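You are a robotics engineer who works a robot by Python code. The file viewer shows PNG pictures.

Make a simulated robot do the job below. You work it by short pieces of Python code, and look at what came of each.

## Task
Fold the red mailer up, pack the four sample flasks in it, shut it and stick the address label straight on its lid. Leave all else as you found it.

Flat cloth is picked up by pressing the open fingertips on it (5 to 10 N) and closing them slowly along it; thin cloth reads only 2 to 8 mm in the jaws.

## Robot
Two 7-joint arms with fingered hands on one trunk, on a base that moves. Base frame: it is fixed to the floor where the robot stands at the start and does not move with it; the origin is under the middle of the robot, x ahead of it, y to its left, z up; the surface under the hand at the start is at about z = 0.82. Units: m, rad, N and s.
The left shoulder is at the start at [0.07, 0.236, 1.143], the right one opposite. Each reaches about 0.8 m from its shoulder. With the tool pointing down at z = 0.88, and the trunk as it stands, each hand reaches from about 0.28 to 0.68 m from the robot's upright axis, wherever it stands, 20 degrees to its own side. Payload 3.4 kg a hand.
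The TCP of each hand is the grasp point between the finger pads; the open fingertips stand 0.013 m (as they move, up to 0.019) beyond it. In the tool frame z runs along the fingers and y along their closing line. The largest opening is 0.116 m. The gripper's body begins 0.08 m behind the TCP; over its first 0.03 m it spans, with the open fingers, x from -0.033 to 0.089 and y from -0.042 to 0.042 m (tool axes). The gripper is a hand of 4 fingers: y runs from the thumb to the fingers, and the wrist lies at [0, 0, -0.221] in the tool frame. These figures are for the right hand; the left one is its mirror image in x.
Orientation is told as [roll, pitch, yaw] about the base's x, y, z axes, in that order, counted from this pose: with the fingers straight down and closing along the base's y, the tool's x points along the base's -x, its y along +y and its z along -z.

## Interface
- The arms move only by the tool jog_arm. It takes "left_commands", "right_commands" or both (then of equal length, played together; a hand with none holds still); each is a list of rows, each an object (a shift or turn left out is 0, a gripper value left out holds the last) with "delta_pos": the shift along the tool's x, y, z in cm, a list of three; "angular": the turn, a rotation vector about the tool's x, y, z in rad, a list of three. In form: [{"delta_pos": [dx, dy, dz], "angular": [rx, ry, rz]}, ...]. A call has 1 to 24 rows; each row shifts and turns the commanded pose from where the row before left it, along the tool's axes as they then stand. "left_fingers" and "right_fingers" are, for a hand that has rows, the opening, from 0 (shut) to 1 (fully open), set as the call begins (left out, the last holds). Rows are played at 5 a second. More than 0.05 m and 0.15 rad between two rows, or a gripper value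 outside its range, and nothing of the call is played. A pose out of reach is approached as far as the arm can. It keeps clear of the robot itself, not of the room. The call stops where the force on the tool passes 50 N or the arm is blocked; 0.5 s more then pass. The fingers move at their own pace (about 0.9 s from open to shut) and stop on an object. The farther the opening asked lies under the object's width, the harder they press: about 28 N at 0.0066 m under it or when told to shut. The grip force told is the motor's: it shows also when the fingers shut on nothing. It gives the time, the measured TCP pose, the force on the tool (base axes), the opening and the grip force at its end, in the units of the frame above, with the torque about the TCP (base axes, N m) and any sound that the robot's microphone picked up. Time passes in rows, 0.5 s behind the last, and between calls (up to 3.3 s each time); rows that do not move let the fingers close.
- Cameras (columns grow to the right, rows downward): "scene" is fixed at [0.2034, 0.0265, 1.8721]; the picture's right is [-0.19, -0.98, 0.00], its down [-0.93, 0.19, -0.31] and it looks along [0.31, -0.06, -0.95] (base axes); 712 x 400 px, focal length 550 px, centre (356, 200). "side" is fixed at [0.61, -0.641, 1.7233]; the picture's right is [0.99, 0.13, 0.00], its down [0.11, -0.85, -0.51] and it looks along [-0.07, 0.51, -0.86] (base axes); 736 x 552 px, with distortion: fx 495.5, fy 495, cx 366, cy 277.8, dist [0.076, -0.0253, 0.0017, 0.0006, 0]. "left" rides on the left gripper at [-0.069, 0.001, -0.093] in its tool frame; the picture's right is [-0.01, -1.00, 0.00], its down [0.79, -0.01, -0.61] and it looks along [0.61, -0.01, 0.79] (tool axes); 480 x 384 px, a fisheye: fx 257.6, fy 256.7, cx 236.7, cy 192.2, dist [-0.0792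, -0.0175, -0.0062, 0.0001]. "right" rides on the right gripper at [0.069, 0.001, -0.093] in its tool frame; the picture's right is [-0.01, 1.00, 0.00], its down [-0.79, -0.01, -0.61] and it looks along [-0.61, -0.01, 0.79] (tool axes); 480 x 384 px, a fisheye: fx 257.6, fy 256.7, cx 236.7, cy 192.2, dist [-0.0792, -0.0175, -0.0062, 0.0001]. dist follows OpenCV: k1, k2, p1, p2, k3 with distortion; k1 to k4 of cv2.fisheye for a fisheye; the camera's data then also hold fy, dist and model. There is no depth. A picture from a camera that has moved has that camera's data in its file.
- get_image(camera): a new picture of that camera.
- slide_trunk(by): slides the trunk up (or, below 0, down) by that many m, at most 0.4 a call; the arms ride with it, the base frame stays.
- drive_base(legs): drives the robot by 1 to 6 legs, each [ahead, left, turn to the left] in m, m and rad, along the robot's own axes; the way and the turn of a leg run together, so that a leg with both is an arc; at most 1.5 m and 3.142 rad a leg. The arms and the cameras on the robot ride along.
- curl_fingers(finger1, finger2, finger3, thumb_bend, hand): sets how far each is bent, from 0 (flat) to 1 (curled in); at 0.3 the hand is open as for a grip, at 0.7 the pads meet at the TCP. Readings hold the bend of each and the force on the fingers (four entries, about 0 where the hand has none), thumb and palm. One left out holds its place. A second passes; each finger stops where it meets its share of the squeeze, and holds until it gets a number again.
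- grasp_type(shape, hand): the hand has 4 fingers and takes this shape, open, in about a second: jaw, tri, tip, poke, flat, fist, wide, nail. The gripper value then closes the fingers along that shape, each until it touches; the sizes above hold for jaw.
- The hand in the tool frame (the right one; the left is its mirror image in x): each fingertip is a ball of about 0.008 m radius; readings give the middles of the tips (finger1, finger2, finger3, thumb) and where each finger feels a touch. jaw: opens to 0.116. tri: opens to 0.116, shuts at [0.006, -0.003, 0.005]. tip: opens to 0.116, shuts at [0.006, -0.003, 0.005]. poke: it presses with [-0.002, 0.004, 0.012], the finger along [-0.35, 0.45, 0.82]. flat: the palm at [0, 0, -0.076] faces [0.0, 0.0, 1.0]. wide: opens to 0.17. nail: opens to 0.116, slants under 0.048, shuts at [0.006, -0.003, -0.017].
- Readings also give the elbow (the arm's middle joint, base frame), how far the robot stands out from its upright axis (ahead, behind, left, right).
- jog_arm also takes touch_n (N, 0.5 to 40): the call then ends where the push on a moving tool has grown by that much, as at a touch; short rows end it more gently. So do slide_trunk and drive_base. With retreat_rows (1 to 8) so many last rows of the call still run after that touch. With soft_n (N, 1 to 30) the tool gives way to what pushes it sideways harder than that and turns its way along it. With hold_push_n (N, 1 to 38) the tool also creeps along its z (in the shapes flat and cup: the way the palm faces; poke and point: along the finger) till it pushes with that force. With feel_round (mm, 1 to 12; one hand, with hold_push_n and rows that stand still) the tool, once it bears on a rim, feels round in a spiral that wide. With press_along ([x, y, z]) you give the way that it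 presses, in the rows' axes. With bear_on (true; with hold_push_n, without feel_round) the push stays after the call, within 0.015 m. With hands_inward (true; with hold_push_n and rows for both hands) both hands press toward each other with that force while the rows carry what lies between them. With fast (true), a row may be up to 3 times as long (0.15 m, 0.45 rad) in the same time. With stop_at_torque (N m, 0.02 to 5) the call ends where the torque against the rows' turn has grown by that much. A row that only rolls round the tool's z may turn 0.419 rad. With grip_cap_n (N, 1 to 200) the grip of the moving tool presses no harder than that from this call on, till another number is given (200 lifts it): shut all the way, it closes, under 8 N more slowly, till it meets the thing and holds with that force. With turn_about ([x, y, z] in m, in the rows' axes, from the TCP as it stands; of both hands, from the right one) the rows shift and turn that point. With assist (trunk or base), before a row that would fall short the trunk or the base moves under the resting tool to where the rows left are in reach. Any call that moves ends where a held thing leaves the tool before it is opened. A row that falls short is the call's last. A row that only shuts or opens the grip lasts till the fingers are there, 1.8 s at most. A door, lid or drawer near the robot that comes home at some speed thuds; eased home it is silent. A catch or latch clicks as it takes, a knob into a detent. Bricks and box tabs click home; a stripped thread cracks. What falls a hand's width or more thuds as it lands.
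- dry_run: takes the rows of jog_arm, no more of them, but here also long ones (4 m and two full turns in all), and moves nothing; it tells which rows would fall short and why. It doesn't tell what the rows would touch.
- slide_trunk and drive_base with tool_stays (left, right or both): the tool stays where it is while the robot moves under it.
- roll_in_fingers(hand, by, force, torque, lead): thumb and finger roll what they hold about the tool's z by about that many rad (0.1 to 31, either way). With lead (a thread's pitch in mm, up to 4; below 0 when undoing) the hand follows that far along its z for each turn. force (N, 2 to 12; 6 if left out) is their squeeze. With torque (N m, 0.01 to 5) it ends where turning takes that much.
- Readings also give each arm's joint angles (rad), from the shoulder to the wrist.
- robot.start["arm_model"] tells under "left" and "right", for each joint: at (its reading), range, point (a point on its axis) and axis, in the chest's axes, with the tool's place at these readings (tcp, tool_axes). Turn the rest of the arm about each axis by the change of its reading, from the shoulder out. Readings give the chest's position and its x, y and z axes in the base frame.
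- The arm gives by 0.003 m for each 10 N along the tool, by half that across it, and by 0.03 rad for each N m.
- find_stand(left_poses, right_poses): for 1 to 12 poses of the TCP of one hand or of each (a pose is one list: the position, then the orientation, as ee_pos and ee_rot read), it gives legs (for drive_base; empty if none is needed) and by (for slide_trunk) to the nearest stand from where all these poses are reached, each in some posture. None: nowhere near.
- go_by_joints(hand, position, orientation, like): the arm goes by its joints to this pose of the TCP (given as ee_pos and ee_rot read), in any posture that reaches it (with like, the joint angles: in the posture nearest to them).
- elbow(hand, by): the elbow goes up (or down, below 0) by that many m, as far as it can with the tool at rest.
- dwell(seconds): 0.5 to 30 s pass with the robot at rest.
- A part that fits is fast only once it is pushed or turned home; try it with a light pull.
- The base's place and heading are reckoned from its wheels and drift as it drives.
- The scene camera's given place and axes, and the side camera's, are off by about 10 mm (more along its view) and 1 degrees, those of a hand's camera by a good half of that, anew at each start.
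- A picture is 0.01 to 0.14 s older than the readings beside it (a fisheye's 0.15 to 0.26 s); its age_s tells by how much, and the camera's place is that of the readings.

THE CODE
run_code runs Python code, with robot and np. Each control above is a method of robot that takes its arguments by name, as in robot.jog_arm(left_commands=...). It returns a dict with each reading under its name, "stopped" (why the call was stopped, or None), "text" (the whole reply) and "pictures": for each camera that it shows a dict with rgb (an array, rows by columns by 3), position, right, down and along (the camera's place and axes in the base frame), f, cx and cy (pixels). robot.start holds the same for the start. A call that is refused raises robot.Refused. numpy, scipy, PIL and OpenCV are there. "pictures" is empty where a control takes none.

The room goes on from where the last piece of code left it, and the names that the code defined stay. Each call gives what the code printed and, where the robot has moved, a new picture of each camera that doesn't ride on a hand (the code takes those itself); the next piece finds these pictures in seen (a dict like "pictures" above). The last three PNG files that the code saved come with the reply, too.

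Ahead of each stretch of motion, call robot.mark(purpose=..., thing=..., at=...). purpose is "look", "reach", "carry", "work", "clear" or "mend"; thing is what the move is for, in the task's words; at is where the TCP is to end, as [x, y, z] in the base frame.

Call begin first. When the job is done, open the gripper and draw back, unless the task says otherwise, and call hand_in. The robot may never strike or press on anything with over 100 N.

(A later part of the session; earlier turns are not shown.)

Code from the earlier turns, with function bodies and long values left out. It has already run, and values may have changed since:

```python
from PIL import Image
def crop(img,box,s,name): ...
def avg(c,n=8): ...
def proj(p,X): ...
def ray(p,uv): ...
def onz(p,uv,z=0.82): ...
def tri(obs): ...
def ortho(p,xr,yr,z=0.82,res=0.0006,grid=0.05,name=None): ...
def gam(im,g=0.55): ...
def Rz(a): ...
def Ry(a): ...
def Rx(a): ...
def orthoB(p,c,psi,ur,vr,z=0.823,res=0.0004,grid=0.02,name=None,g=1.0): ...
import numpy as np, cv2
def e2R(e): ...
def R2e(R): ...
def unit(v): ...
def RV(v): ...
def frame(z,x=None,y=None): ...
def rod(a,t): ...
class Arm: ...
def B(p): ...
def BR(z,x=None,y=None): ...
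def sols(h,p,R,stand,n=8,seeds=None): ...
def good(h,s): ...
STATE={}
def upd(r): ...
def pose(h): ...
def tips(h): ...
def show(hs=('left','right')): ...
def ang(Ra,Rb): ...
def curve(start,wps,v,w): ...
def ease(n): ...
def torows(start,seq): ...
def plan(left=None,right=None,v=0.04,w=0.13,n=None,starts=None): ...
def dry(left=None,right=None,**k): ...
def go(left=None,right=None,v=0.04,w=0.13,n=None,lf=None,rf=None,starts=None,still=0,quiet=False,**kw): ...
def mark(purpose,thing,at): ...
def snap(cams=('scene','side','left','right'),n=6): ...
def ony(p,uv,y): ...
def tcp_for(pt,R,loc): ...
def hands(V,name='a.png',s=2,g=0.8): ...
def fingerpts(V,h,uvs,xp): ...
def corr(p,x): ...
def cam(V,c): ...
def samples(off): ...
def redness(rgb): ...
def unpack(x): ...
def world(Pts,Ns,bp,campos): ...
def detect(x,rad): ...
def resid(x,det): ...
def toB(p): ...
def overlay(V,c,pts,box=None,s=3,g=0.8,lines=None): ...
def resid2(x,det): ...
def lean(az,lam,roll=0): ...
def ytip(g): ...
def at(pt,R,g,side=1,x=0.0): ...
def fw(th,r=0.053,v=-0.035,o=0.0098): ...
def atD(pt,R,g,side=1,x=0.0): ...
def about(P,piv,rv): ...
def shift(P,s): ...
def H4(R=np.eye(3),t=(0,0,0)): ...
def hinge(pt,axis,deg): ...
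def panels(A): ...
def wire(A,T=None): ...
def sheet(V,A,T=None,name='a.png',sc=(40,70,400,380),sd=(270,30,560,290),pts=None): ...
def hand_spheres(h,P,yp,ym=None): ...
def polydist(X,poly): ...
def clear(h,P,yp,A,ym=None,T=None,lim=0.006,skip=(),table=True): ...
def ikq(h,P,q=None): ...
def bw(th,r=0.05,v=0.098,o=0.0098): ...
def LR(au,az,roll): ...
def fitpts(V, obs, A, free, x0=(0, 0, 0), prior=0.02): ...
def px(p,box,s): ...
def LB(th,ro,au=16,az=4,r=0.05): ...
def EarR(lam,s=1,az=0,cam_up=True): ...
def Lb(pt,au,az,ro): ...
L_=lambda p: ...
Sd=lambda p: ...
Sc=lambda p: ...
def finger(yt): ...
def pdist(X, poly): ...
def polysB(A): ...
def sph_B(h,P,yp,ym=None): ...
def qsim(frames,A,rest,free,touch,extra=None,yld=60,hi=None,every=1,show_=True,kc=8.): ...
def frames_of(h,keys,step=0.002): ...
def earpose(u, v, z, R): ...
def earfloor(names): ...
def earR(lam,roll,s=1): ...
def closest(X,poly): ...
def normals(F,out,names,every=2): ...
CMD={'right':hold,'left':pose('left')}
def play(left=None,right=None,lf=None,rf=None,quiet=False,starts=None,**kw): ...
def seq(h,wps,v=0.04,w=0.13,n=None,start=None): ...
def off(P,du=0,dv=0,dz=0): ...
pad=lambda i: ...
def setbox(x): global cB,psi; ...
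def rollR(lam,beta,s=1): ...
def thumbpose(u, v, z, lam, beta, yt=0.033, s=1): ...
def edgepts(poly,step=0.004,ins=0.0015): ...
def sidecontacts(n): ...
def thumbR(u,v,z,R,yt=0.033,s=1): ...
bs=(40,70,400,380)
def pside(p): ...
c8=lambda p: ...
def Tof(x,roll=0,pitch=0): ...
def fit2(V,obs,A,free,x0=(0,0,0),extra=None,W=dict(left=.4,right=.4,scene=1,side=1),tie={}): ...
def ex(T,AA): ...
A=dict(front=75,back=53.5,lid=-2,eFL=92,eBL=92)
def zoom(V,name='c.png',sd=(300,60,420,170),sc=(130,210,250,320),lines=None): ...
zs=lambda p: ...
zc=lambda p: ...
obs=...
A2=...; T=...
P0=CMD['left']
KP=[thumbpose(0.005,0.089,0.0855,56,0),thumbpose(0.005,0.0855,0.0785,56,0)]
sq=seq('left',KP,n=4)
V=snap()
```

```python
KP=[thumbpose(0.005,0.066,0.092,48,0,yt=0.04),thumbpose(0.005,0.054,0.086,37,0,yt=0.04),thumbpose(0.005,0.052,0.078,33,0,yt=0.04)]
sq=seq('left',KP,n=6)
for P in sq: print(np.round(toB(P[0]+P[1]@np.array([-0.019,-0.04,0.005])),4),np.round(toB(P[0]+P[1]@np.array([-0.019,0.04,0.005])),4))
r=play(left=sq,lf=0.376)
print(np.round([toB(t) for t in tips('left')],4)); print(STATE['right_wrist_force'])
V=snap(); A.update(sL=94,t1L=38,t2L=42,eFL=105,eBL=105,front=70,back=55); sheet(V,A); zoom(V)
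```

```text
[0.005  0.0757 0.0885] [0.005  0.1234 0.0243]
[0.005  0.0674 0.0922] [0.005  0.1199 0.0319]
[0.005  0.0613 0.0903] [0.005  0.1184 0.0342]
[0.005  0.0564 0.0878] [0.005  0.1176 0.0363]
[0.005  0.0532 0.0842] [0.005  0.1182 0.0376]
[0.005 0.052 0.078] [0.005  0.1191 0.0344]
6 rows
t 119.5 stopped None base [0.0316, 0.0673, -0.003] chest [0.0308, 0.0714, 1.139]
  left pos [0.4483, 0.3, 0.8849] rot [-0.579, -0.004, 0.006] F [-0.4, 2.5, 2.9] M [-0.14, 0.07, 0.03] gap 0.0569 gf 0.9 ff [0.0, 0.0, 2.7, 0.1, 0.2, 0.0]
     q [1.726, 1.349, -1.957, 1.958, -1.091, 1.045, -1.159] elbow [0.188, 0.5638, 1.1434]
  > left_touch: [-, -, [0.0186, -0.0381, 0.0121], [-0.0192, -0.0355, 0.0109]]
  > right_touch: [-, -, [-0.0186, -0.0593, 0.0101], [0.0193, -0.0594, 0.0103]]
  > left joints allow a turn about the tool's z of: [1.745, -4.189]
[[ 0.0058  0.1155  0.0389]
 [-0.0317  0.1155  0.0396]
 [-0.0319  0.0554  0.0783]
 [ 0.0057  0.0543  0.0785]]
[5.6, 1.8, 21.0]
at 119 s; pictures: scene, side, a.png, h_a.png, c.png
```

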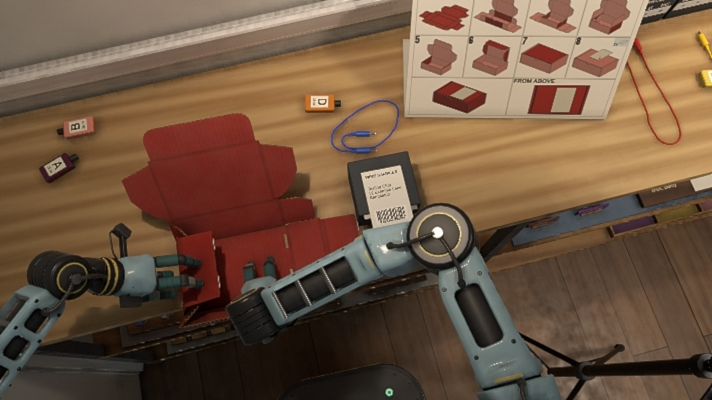

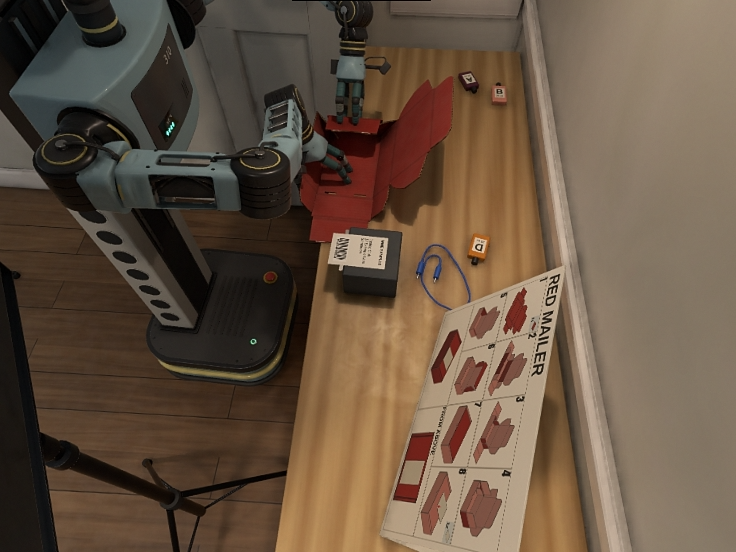

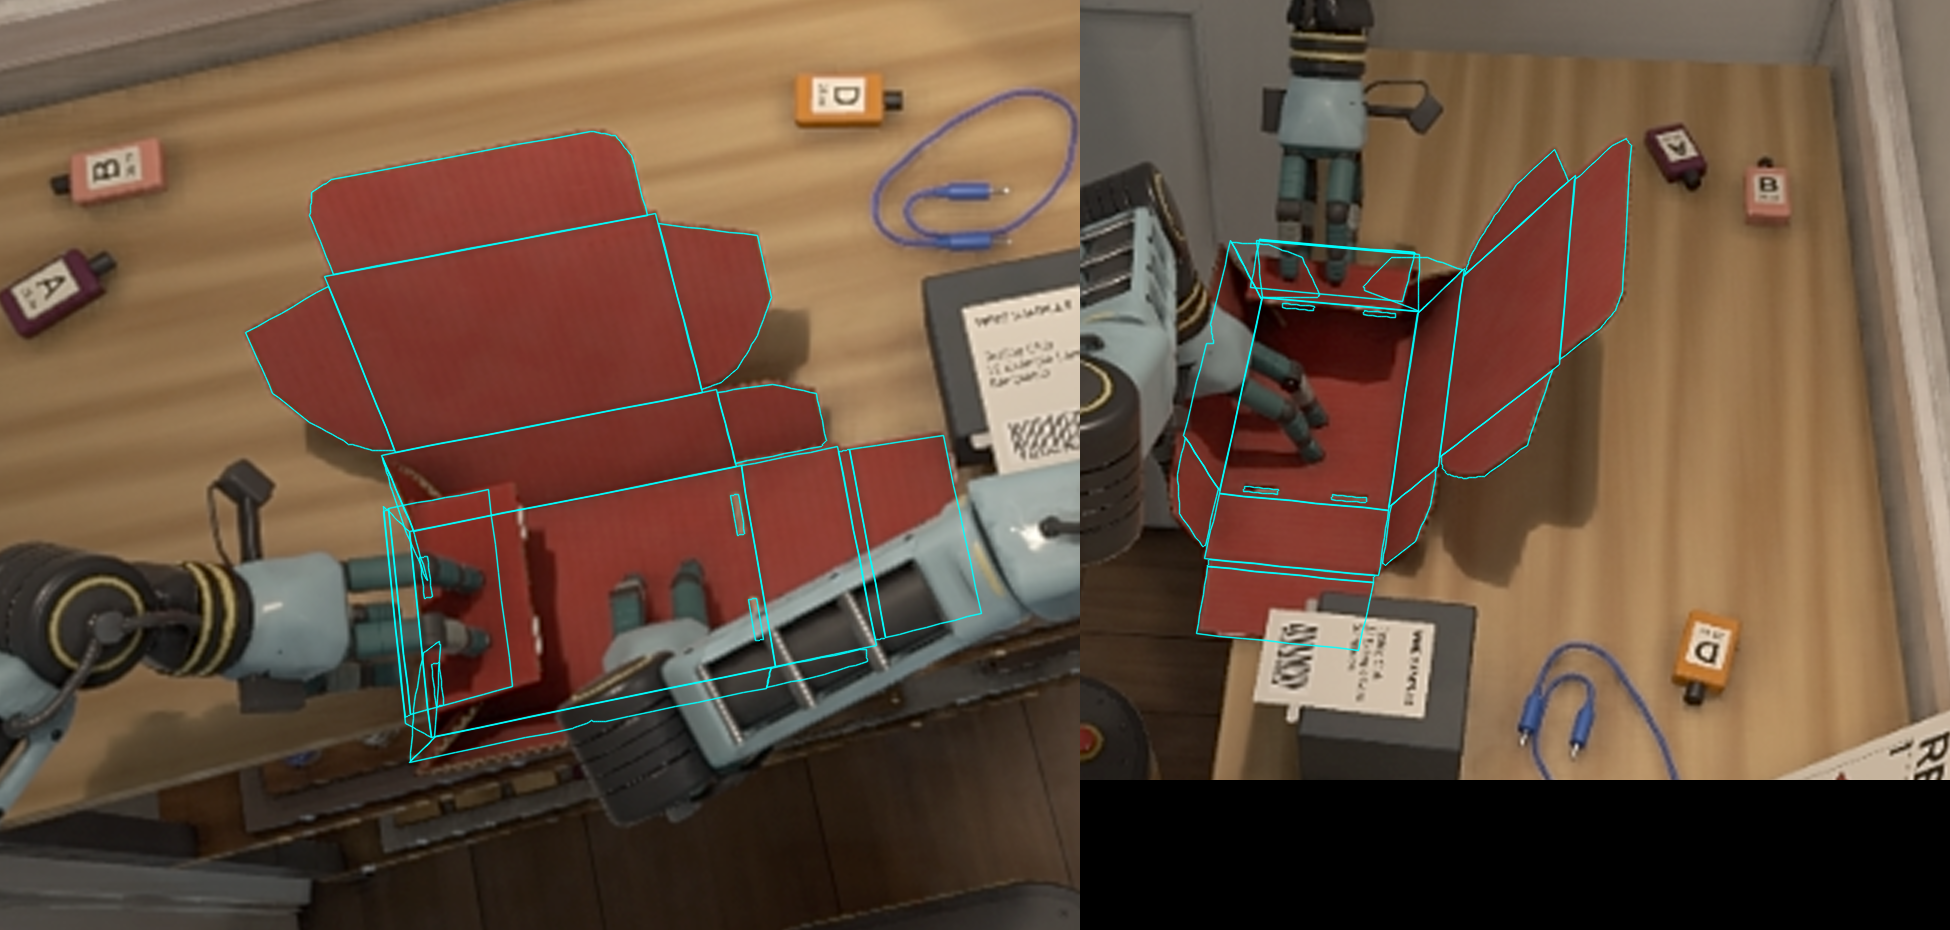

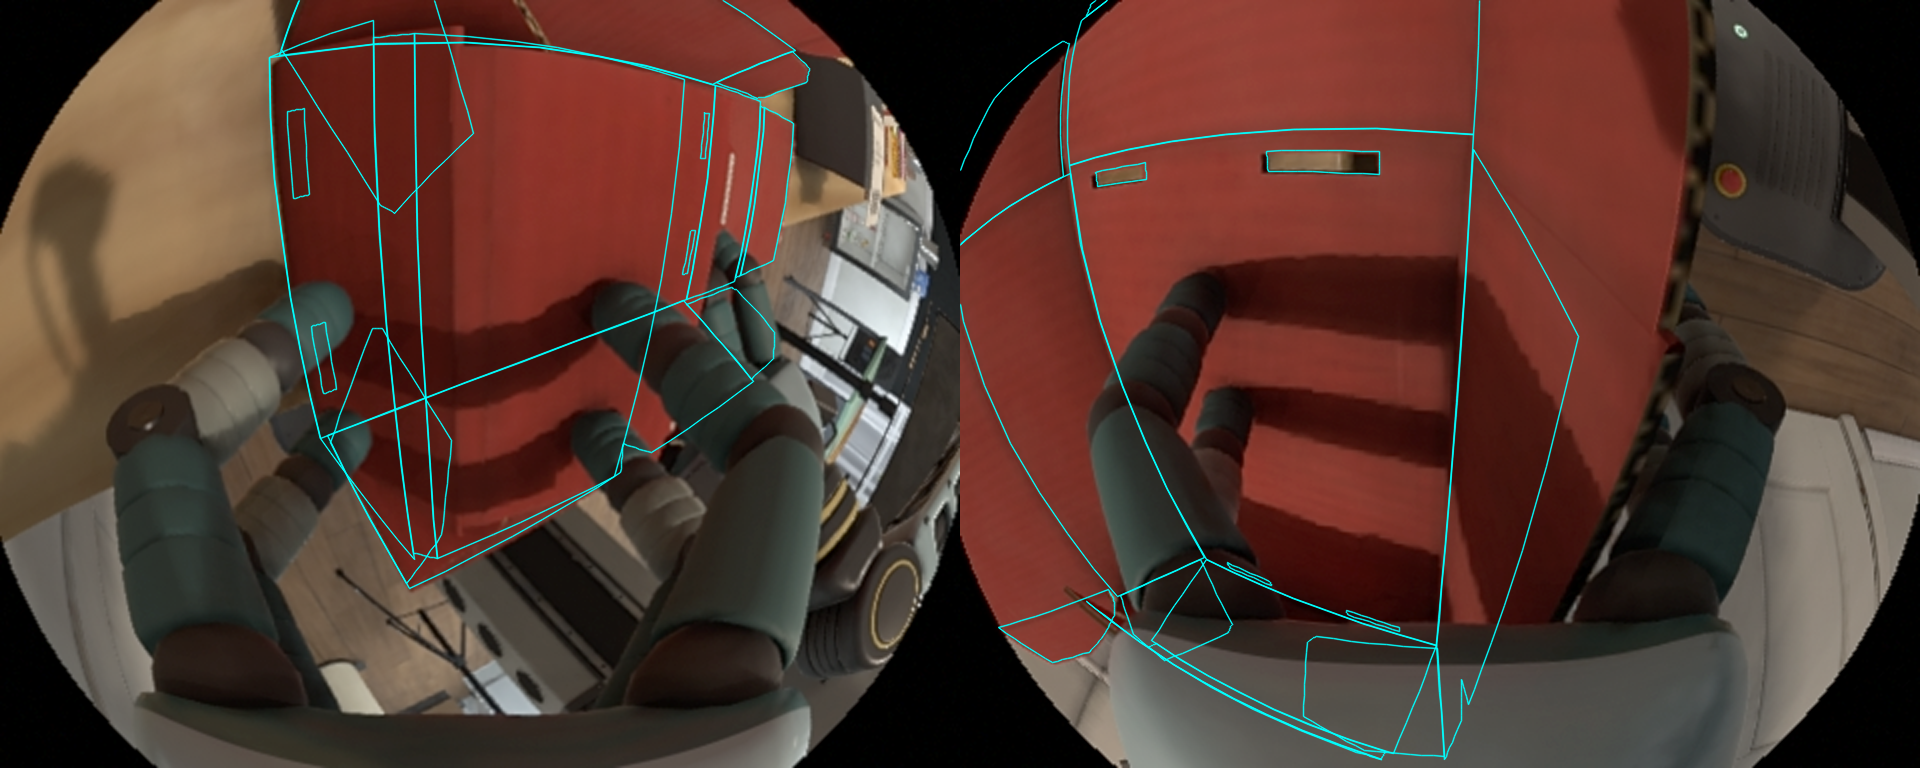

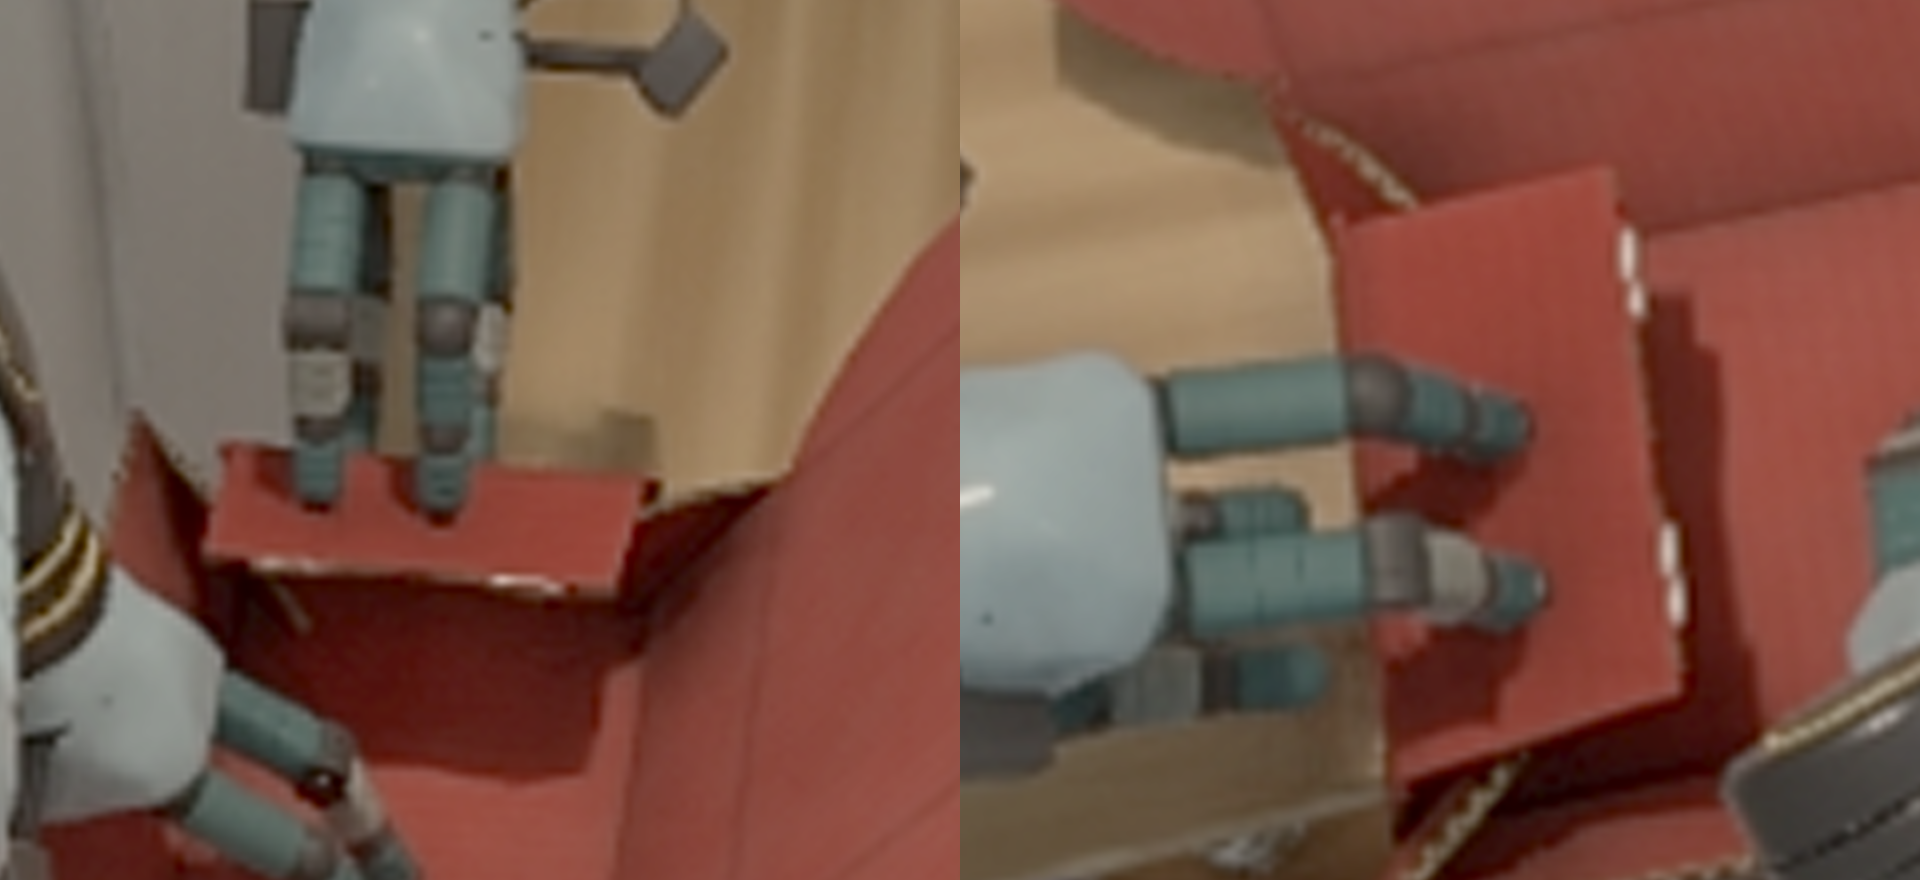

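```python
CMDl=CMD['left']
yt=0.0365
KP=[thumbpose(0.005,0.073,0.0765,43,0,yt=yt)]
sq=seq('left',KP,n=4)
r=play(left=sq)
print(np.round([toB(t) for t in tips('left')],4)); print(STATE['right_wrist_force'],STATE['left_fingertips'])
V=snap(); A.update(sL=92,t1L=38,t2L=42,eFL=105,eBL=112,front=70,back=55); sheet(V,A); zoom(V)
```

```text
4 rows
t 121.0 stopped None base [0.0315, 0.0673, -0.003] chest [0.0314, 0.0692, 1.1394]
  left pos [0.4482, 0.3138, 0.88] rot [-0.751, -0.002, 0.003] F [-0.1, -0.8, 3.2] M [-0.12, -0.03, 0.01] gap 0.0626 gf 0.8 ff [0.1, 0.0, 1.4, 0.0, 1.7, 0.1]
     q [1.635, 1.398, -1.943, 1.855, -0.866, 1.033, -1.435] elbow [0.1782, 0.5686, 1.135]
  > left_touch: [-, -, [0.0188, -0.0379, 0.0099], [-0.0192, -0.0379, 0.01]]
  > right_touch: [-, -, [-0.0191, -0.0587, 0.0102], [0.0178, -0.0583, 0.0098]]
  > left joints allow a turn about the tool's z of: [1.571, -4.538]
[[ 0.0062  0.1261  0.0283]
 [-0.0319  0.1264  0.0284]
 [-0.0323  0.0688  0.0822]
 [ 0.0063  0.0687  0.0821]]
[5.0, 2.0, 20.6] [[-0.0193, 0.0379, 0.004], [0.0188, 0.038, 0.0036], [0.0191, -0.0408, 0.0036], [-0.0195, -0.0408, 0.0038]]
at 121 s; pictures: scene, side, a.png, h_a.png, c.png
```

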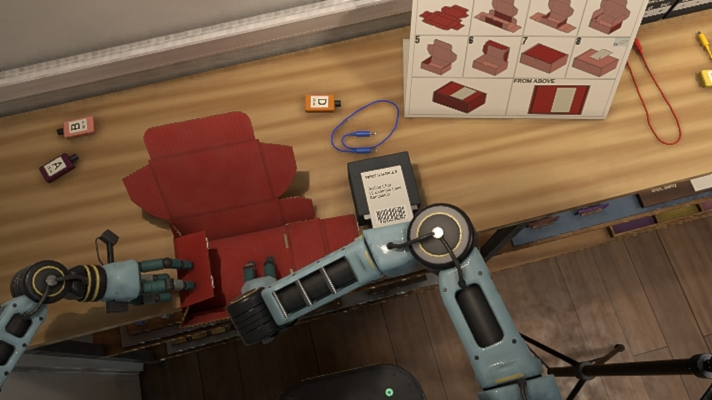

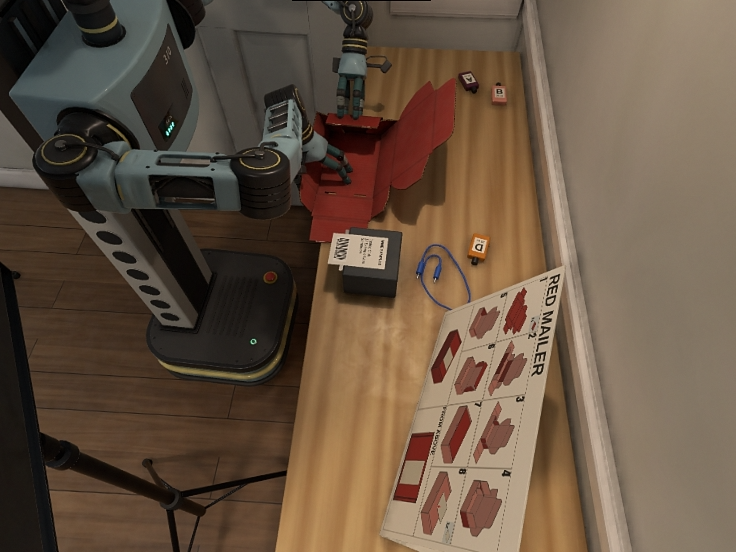

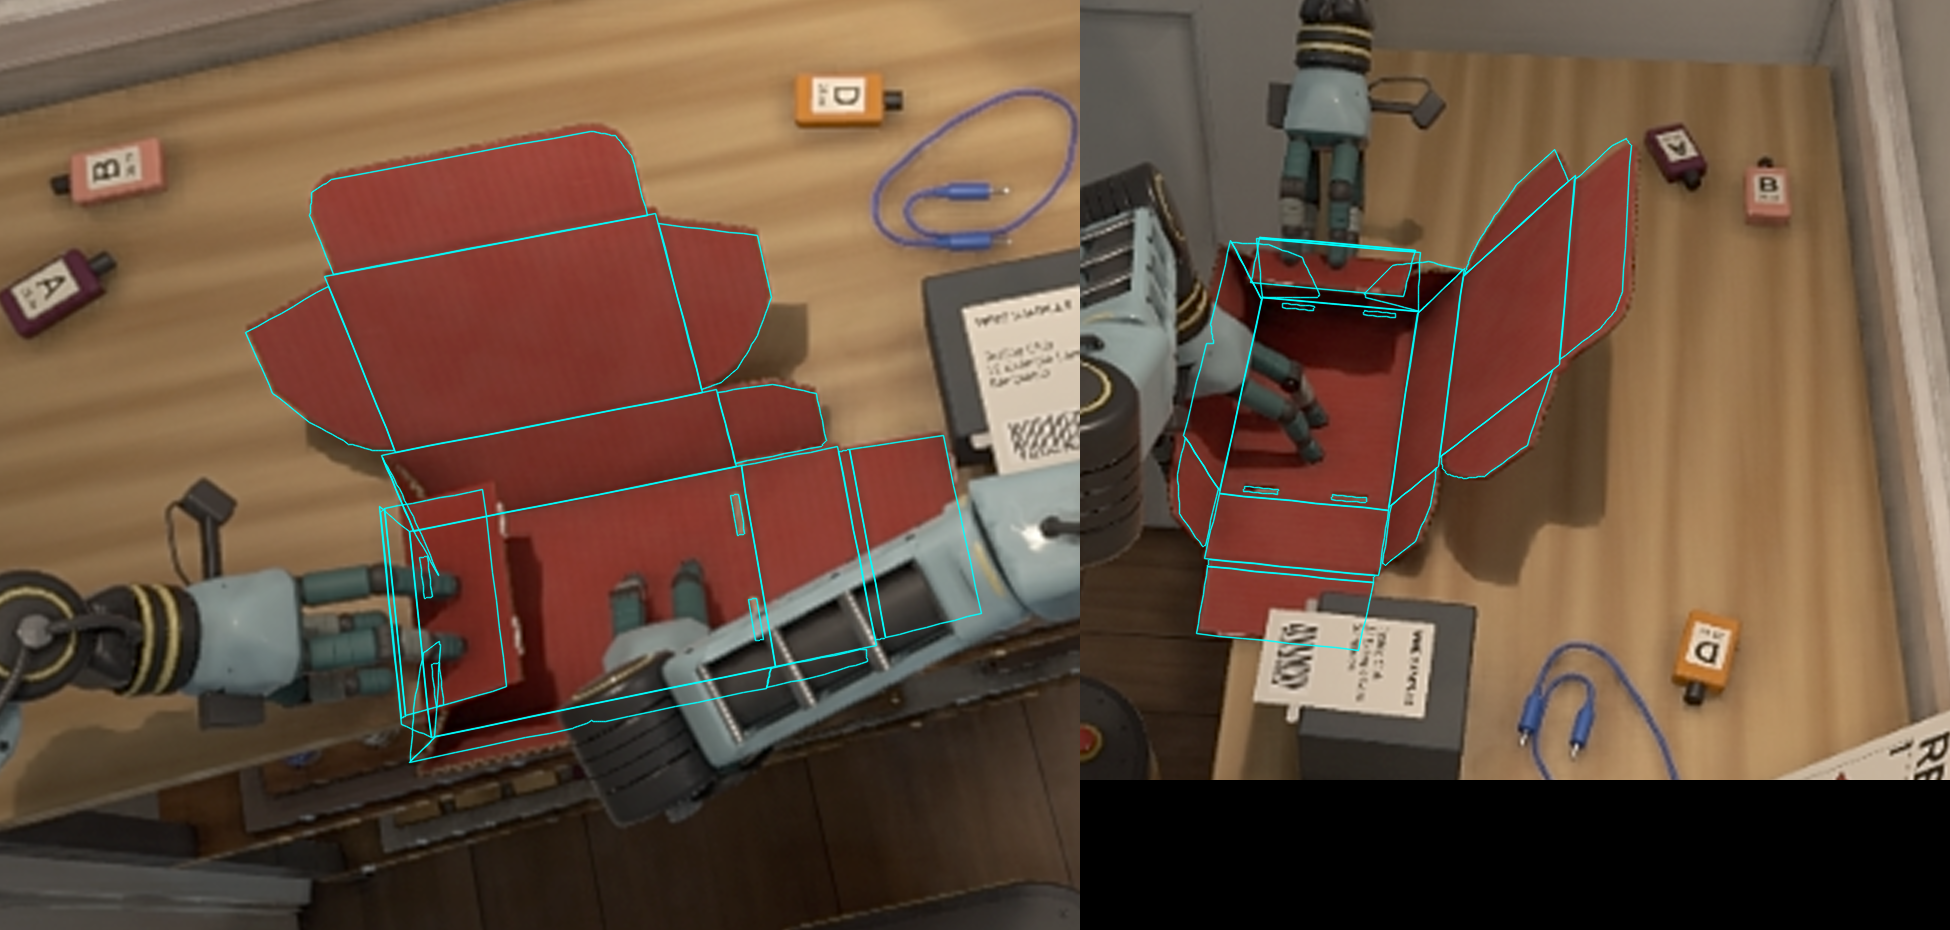

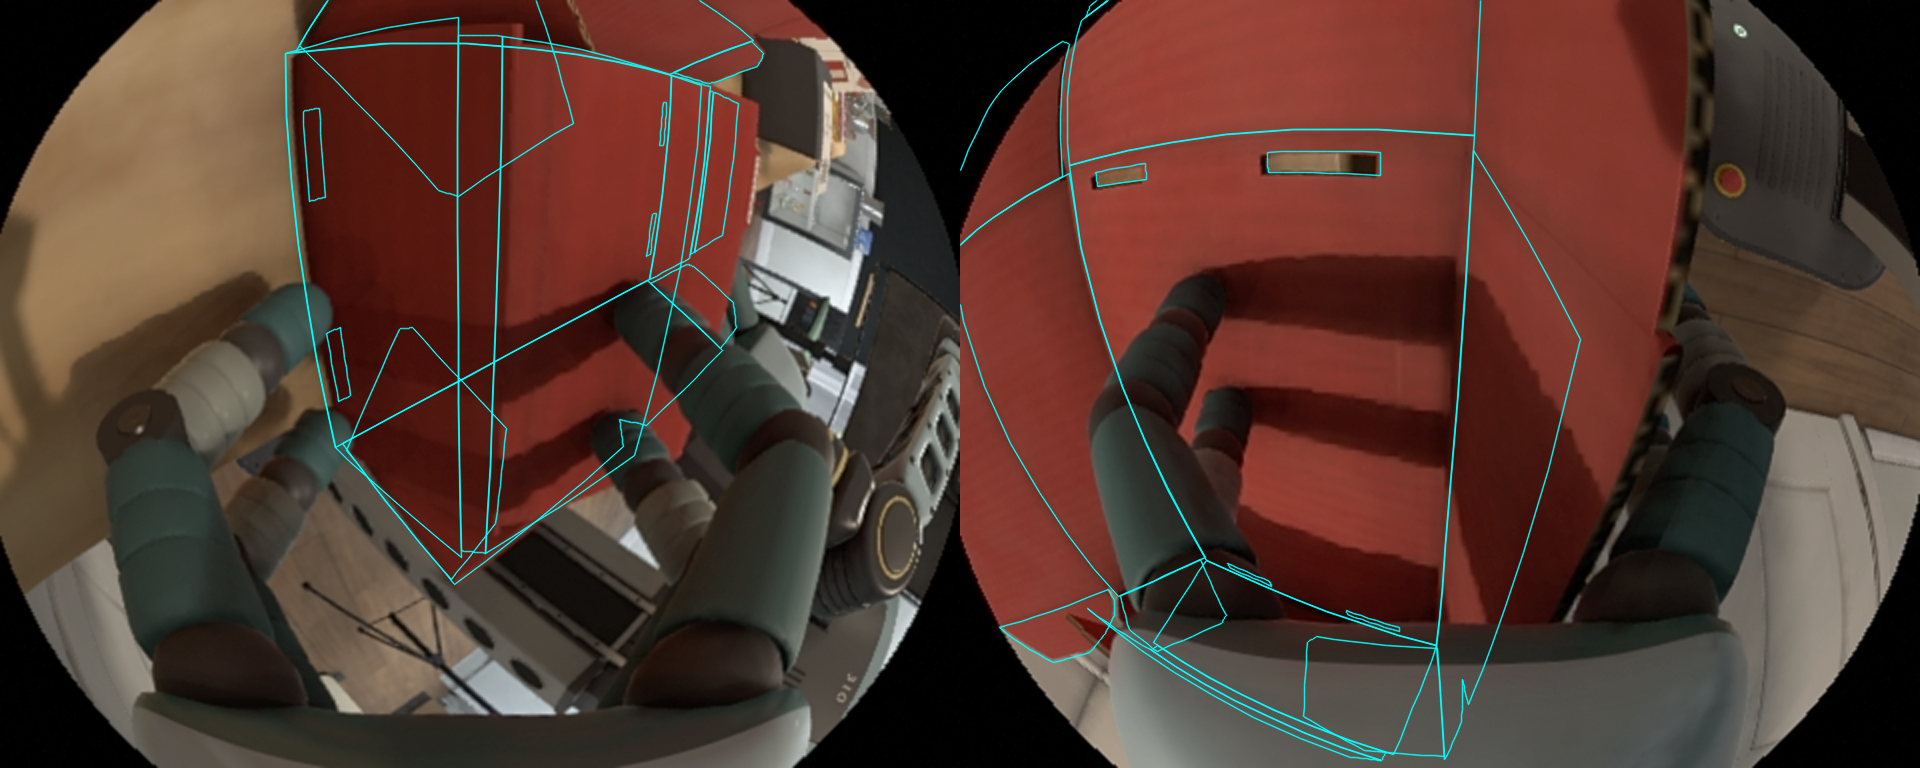

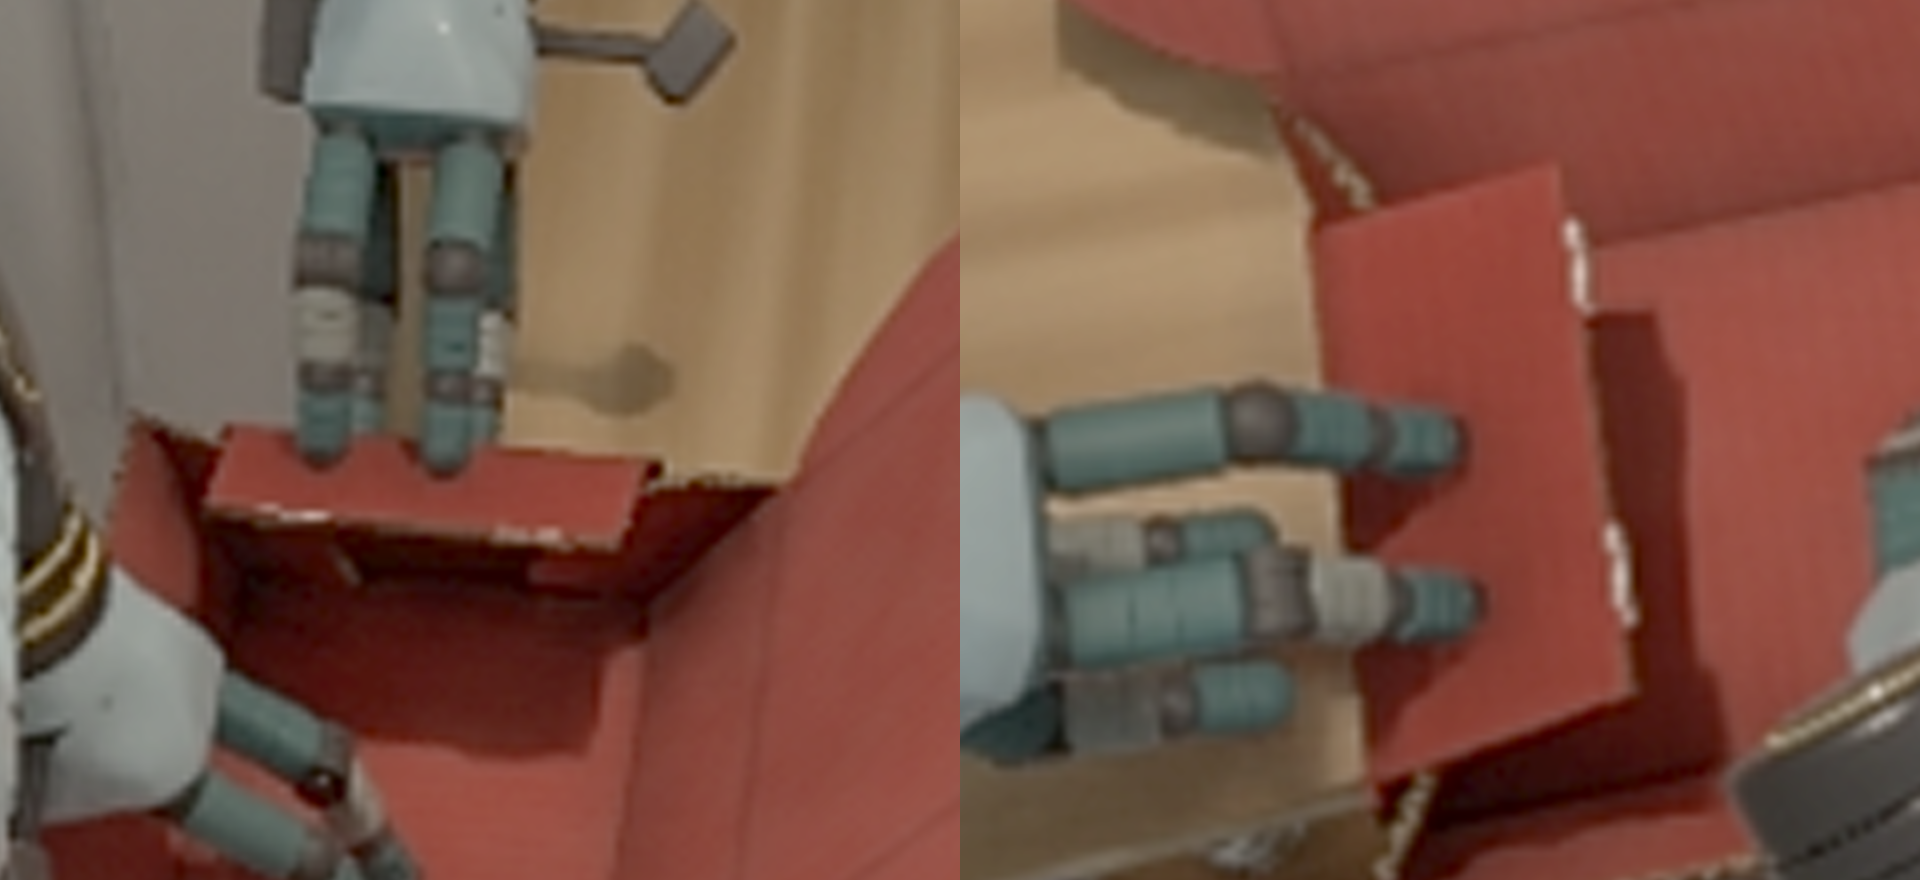

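```python
obs=[('right','floor',(35,-101.5),(78.5,89)),('right','floor',(-35,-101.5),(180,81)),
('scene','t2R',(60.5,-243),px((942,434),bs,3)),('scene','dustL',(234,152.5),px((249,326),bs,3)),('scene','dustR',(234,-152.5),px((757,229),bs,3)),
('scene','t2L',(60.5,243),zc((1556,165))),('scene','t2L',(-60.5,243),zc((1635,690))),('scene','sL',(67,173.5,-3),zc((1310,225))),('scene','sL',(-67,173.5,-3),zc((1372,790))),
('left','sL',(67,173.5,-3),(256,13)),('left','t2L',(60.5,243,-3),(379,50)),('left','sL',(67,109,-3),(148,26)),
('side','t2L',(60.5,243),zs((622,550))),('side','t2L',(-60.5,243),zs((207,508))),('side','sL',(67,173.5),zs((660,462))),
('side','eFL',(-70,163),zs((358,583))),('side','back',(131,106),zs((782,480))),('side','front',(-131,106),zs((135,418))),('right','front',(-131,-106),(352,171))]
tl=np.array(tips('left'))
x,T,A2=fit2(V,obs,dict(A,sL=100,t1L=30,t2L=32,eFL=115,front=60),['back','sL','t1L','t2L','front','eFL'],extra=lambda T,AA:np.r_[ex(T,AA),(AA['t1L']-AA['t2L'])/20])
L=list(wire(A2,T).values()); zoom(V,lines=L)
Image.fromarray(np.hstack([overlay(V,'left',None,None,2,g=0.6,lines=L),overlay(V,'left',None,None,2,g=0.6)])).save('b.png')
```

```text
pose [-0.0003 -0.0002 -0.0026] {'back': 52.6, 'sL': 105.3, 't1L': 27.8, 't2L': 25.9, 'front': 63.8, 'eFL': 122.6} res [-0.4 -0.6 -0.5 -0.   0.3  0.5 -0.3 -0.1  0.1  0.3  1.1 -0.4 -0.7  0.3
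  0.3 -0.6  0.1  1.1 -0.9 -0.6 -0.3  0.4 -3.1  0.2 -0.7 -0.4 -0.4  0.2
 -0.1  1.2 -0.3 -0.3  0.9 -0.   0.7 -1.6  0.1 -0.4 -0.2 -0.2  0.1]
at 121 s; pictures: c.png, b.png
```

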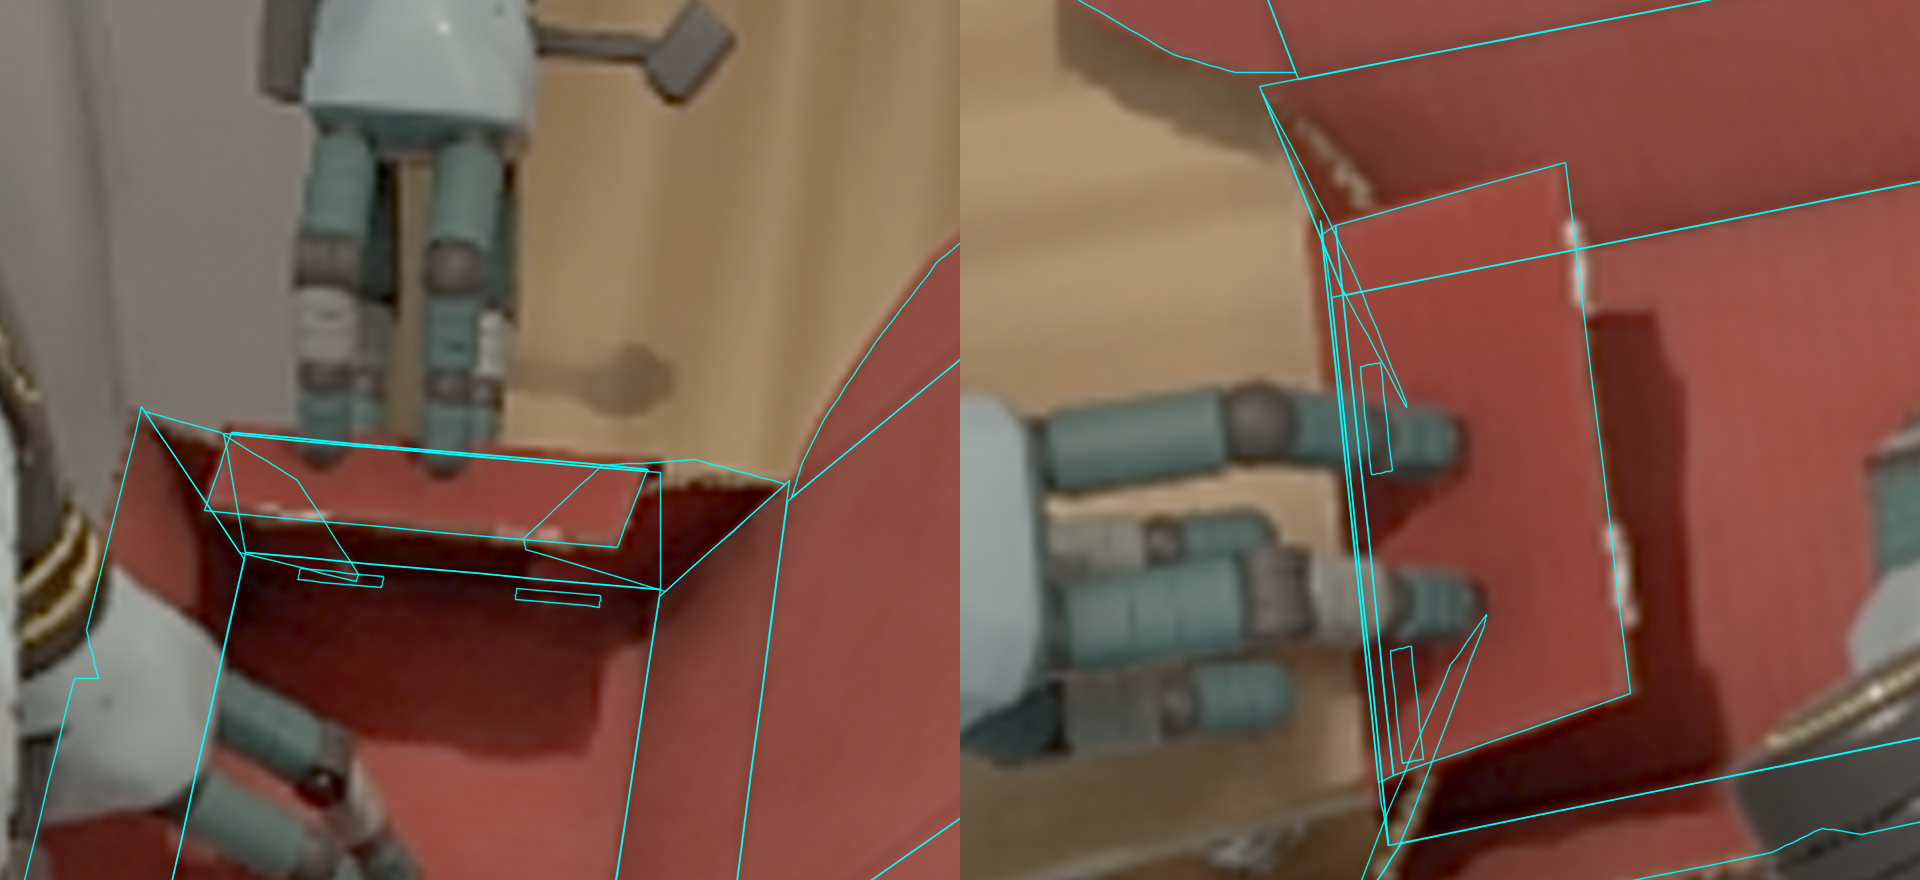

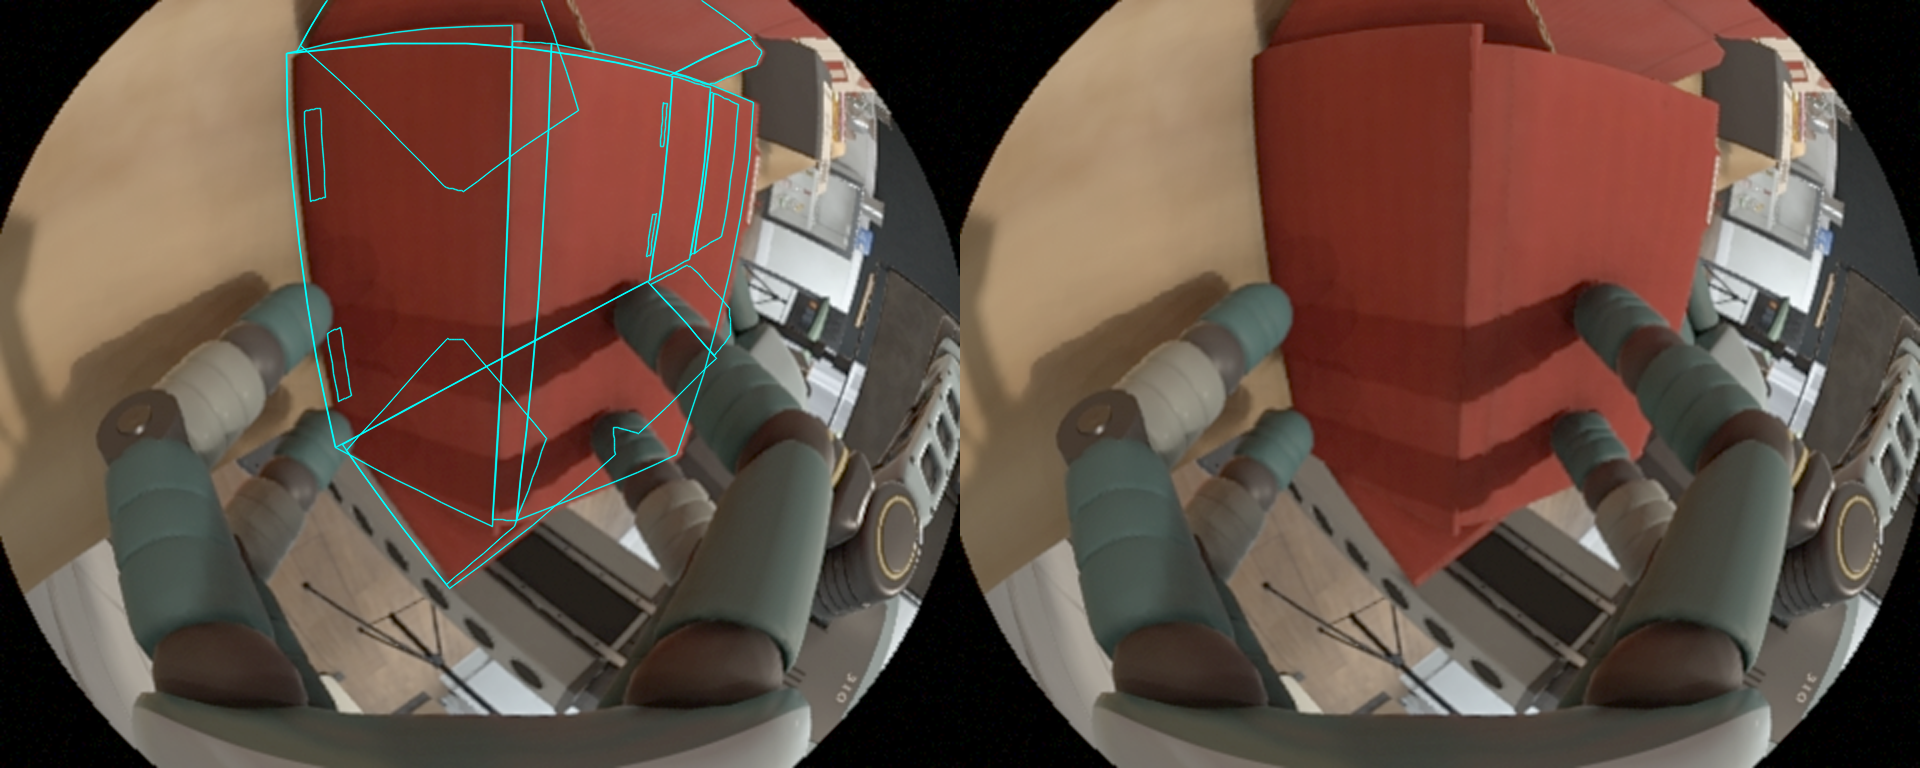

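```python
P1=off(CMD['left'],0,0.019,0.0005)
r=play(left=seq('left',[P1],n=3))
print(np.round([toB(t) for t in tips('left')],4)); print(STATE['right_wrist_force'],STATE['left_fingertips'])
V=snap(); A.update(sL=92,t1L=60,t2L=5,eFL=108,eBL=112,front=68,back=53); sheet(V,A); zoom(V)
```

```text
3 rows
t 122.0 stopped None base [0.0315, 0.0674, -0.003] chest [0.0314, 0.0697, 1.1394]
  left pos [0.448, 0.333, 0.88] rot [-0.751, -0.001, 0.002] F [-1.1, 1.2, 2.8] M [-0.11, 0.01, -0.03] gap 0.0617 gf 0.2 ff [0.1, 0.0, 2.0, 0.1, 0.1, 0.1]
     q [1.628, 1.422, -1.932, 1.819, -0.85, 1.079, -1.482] elbow [0.1656, 0.5693, 1.134]
  > left_touch: [-, -, [0.0178, -0.0451, 0.0127], -]
  > right_touch: [-, -, [-0.0186, -0.0582, 0.01], [0.0196, -0.0589, 0.0092]]
  > left joints allow a turn about the tool's z of: [1.396, -4.538]
[[ 0.0061  0.1452  0.0282]
 [-0.032   0.1457  0.0284]
 [-0.0325  0.0881  0.0822]
 [ 0.0061  0.0891  0.0811]]
[4.7, 1.8, 20.6] [[-0.0193, 0.0379, 0.004], [0.0188, 0.038, 0.0036], [0.0191, -0.0408, 0.0036], [-0.0195, -0.0392, 0.0036]]
at 122 s; pictures: scene, side, a.png, h_a.png, c.png
```

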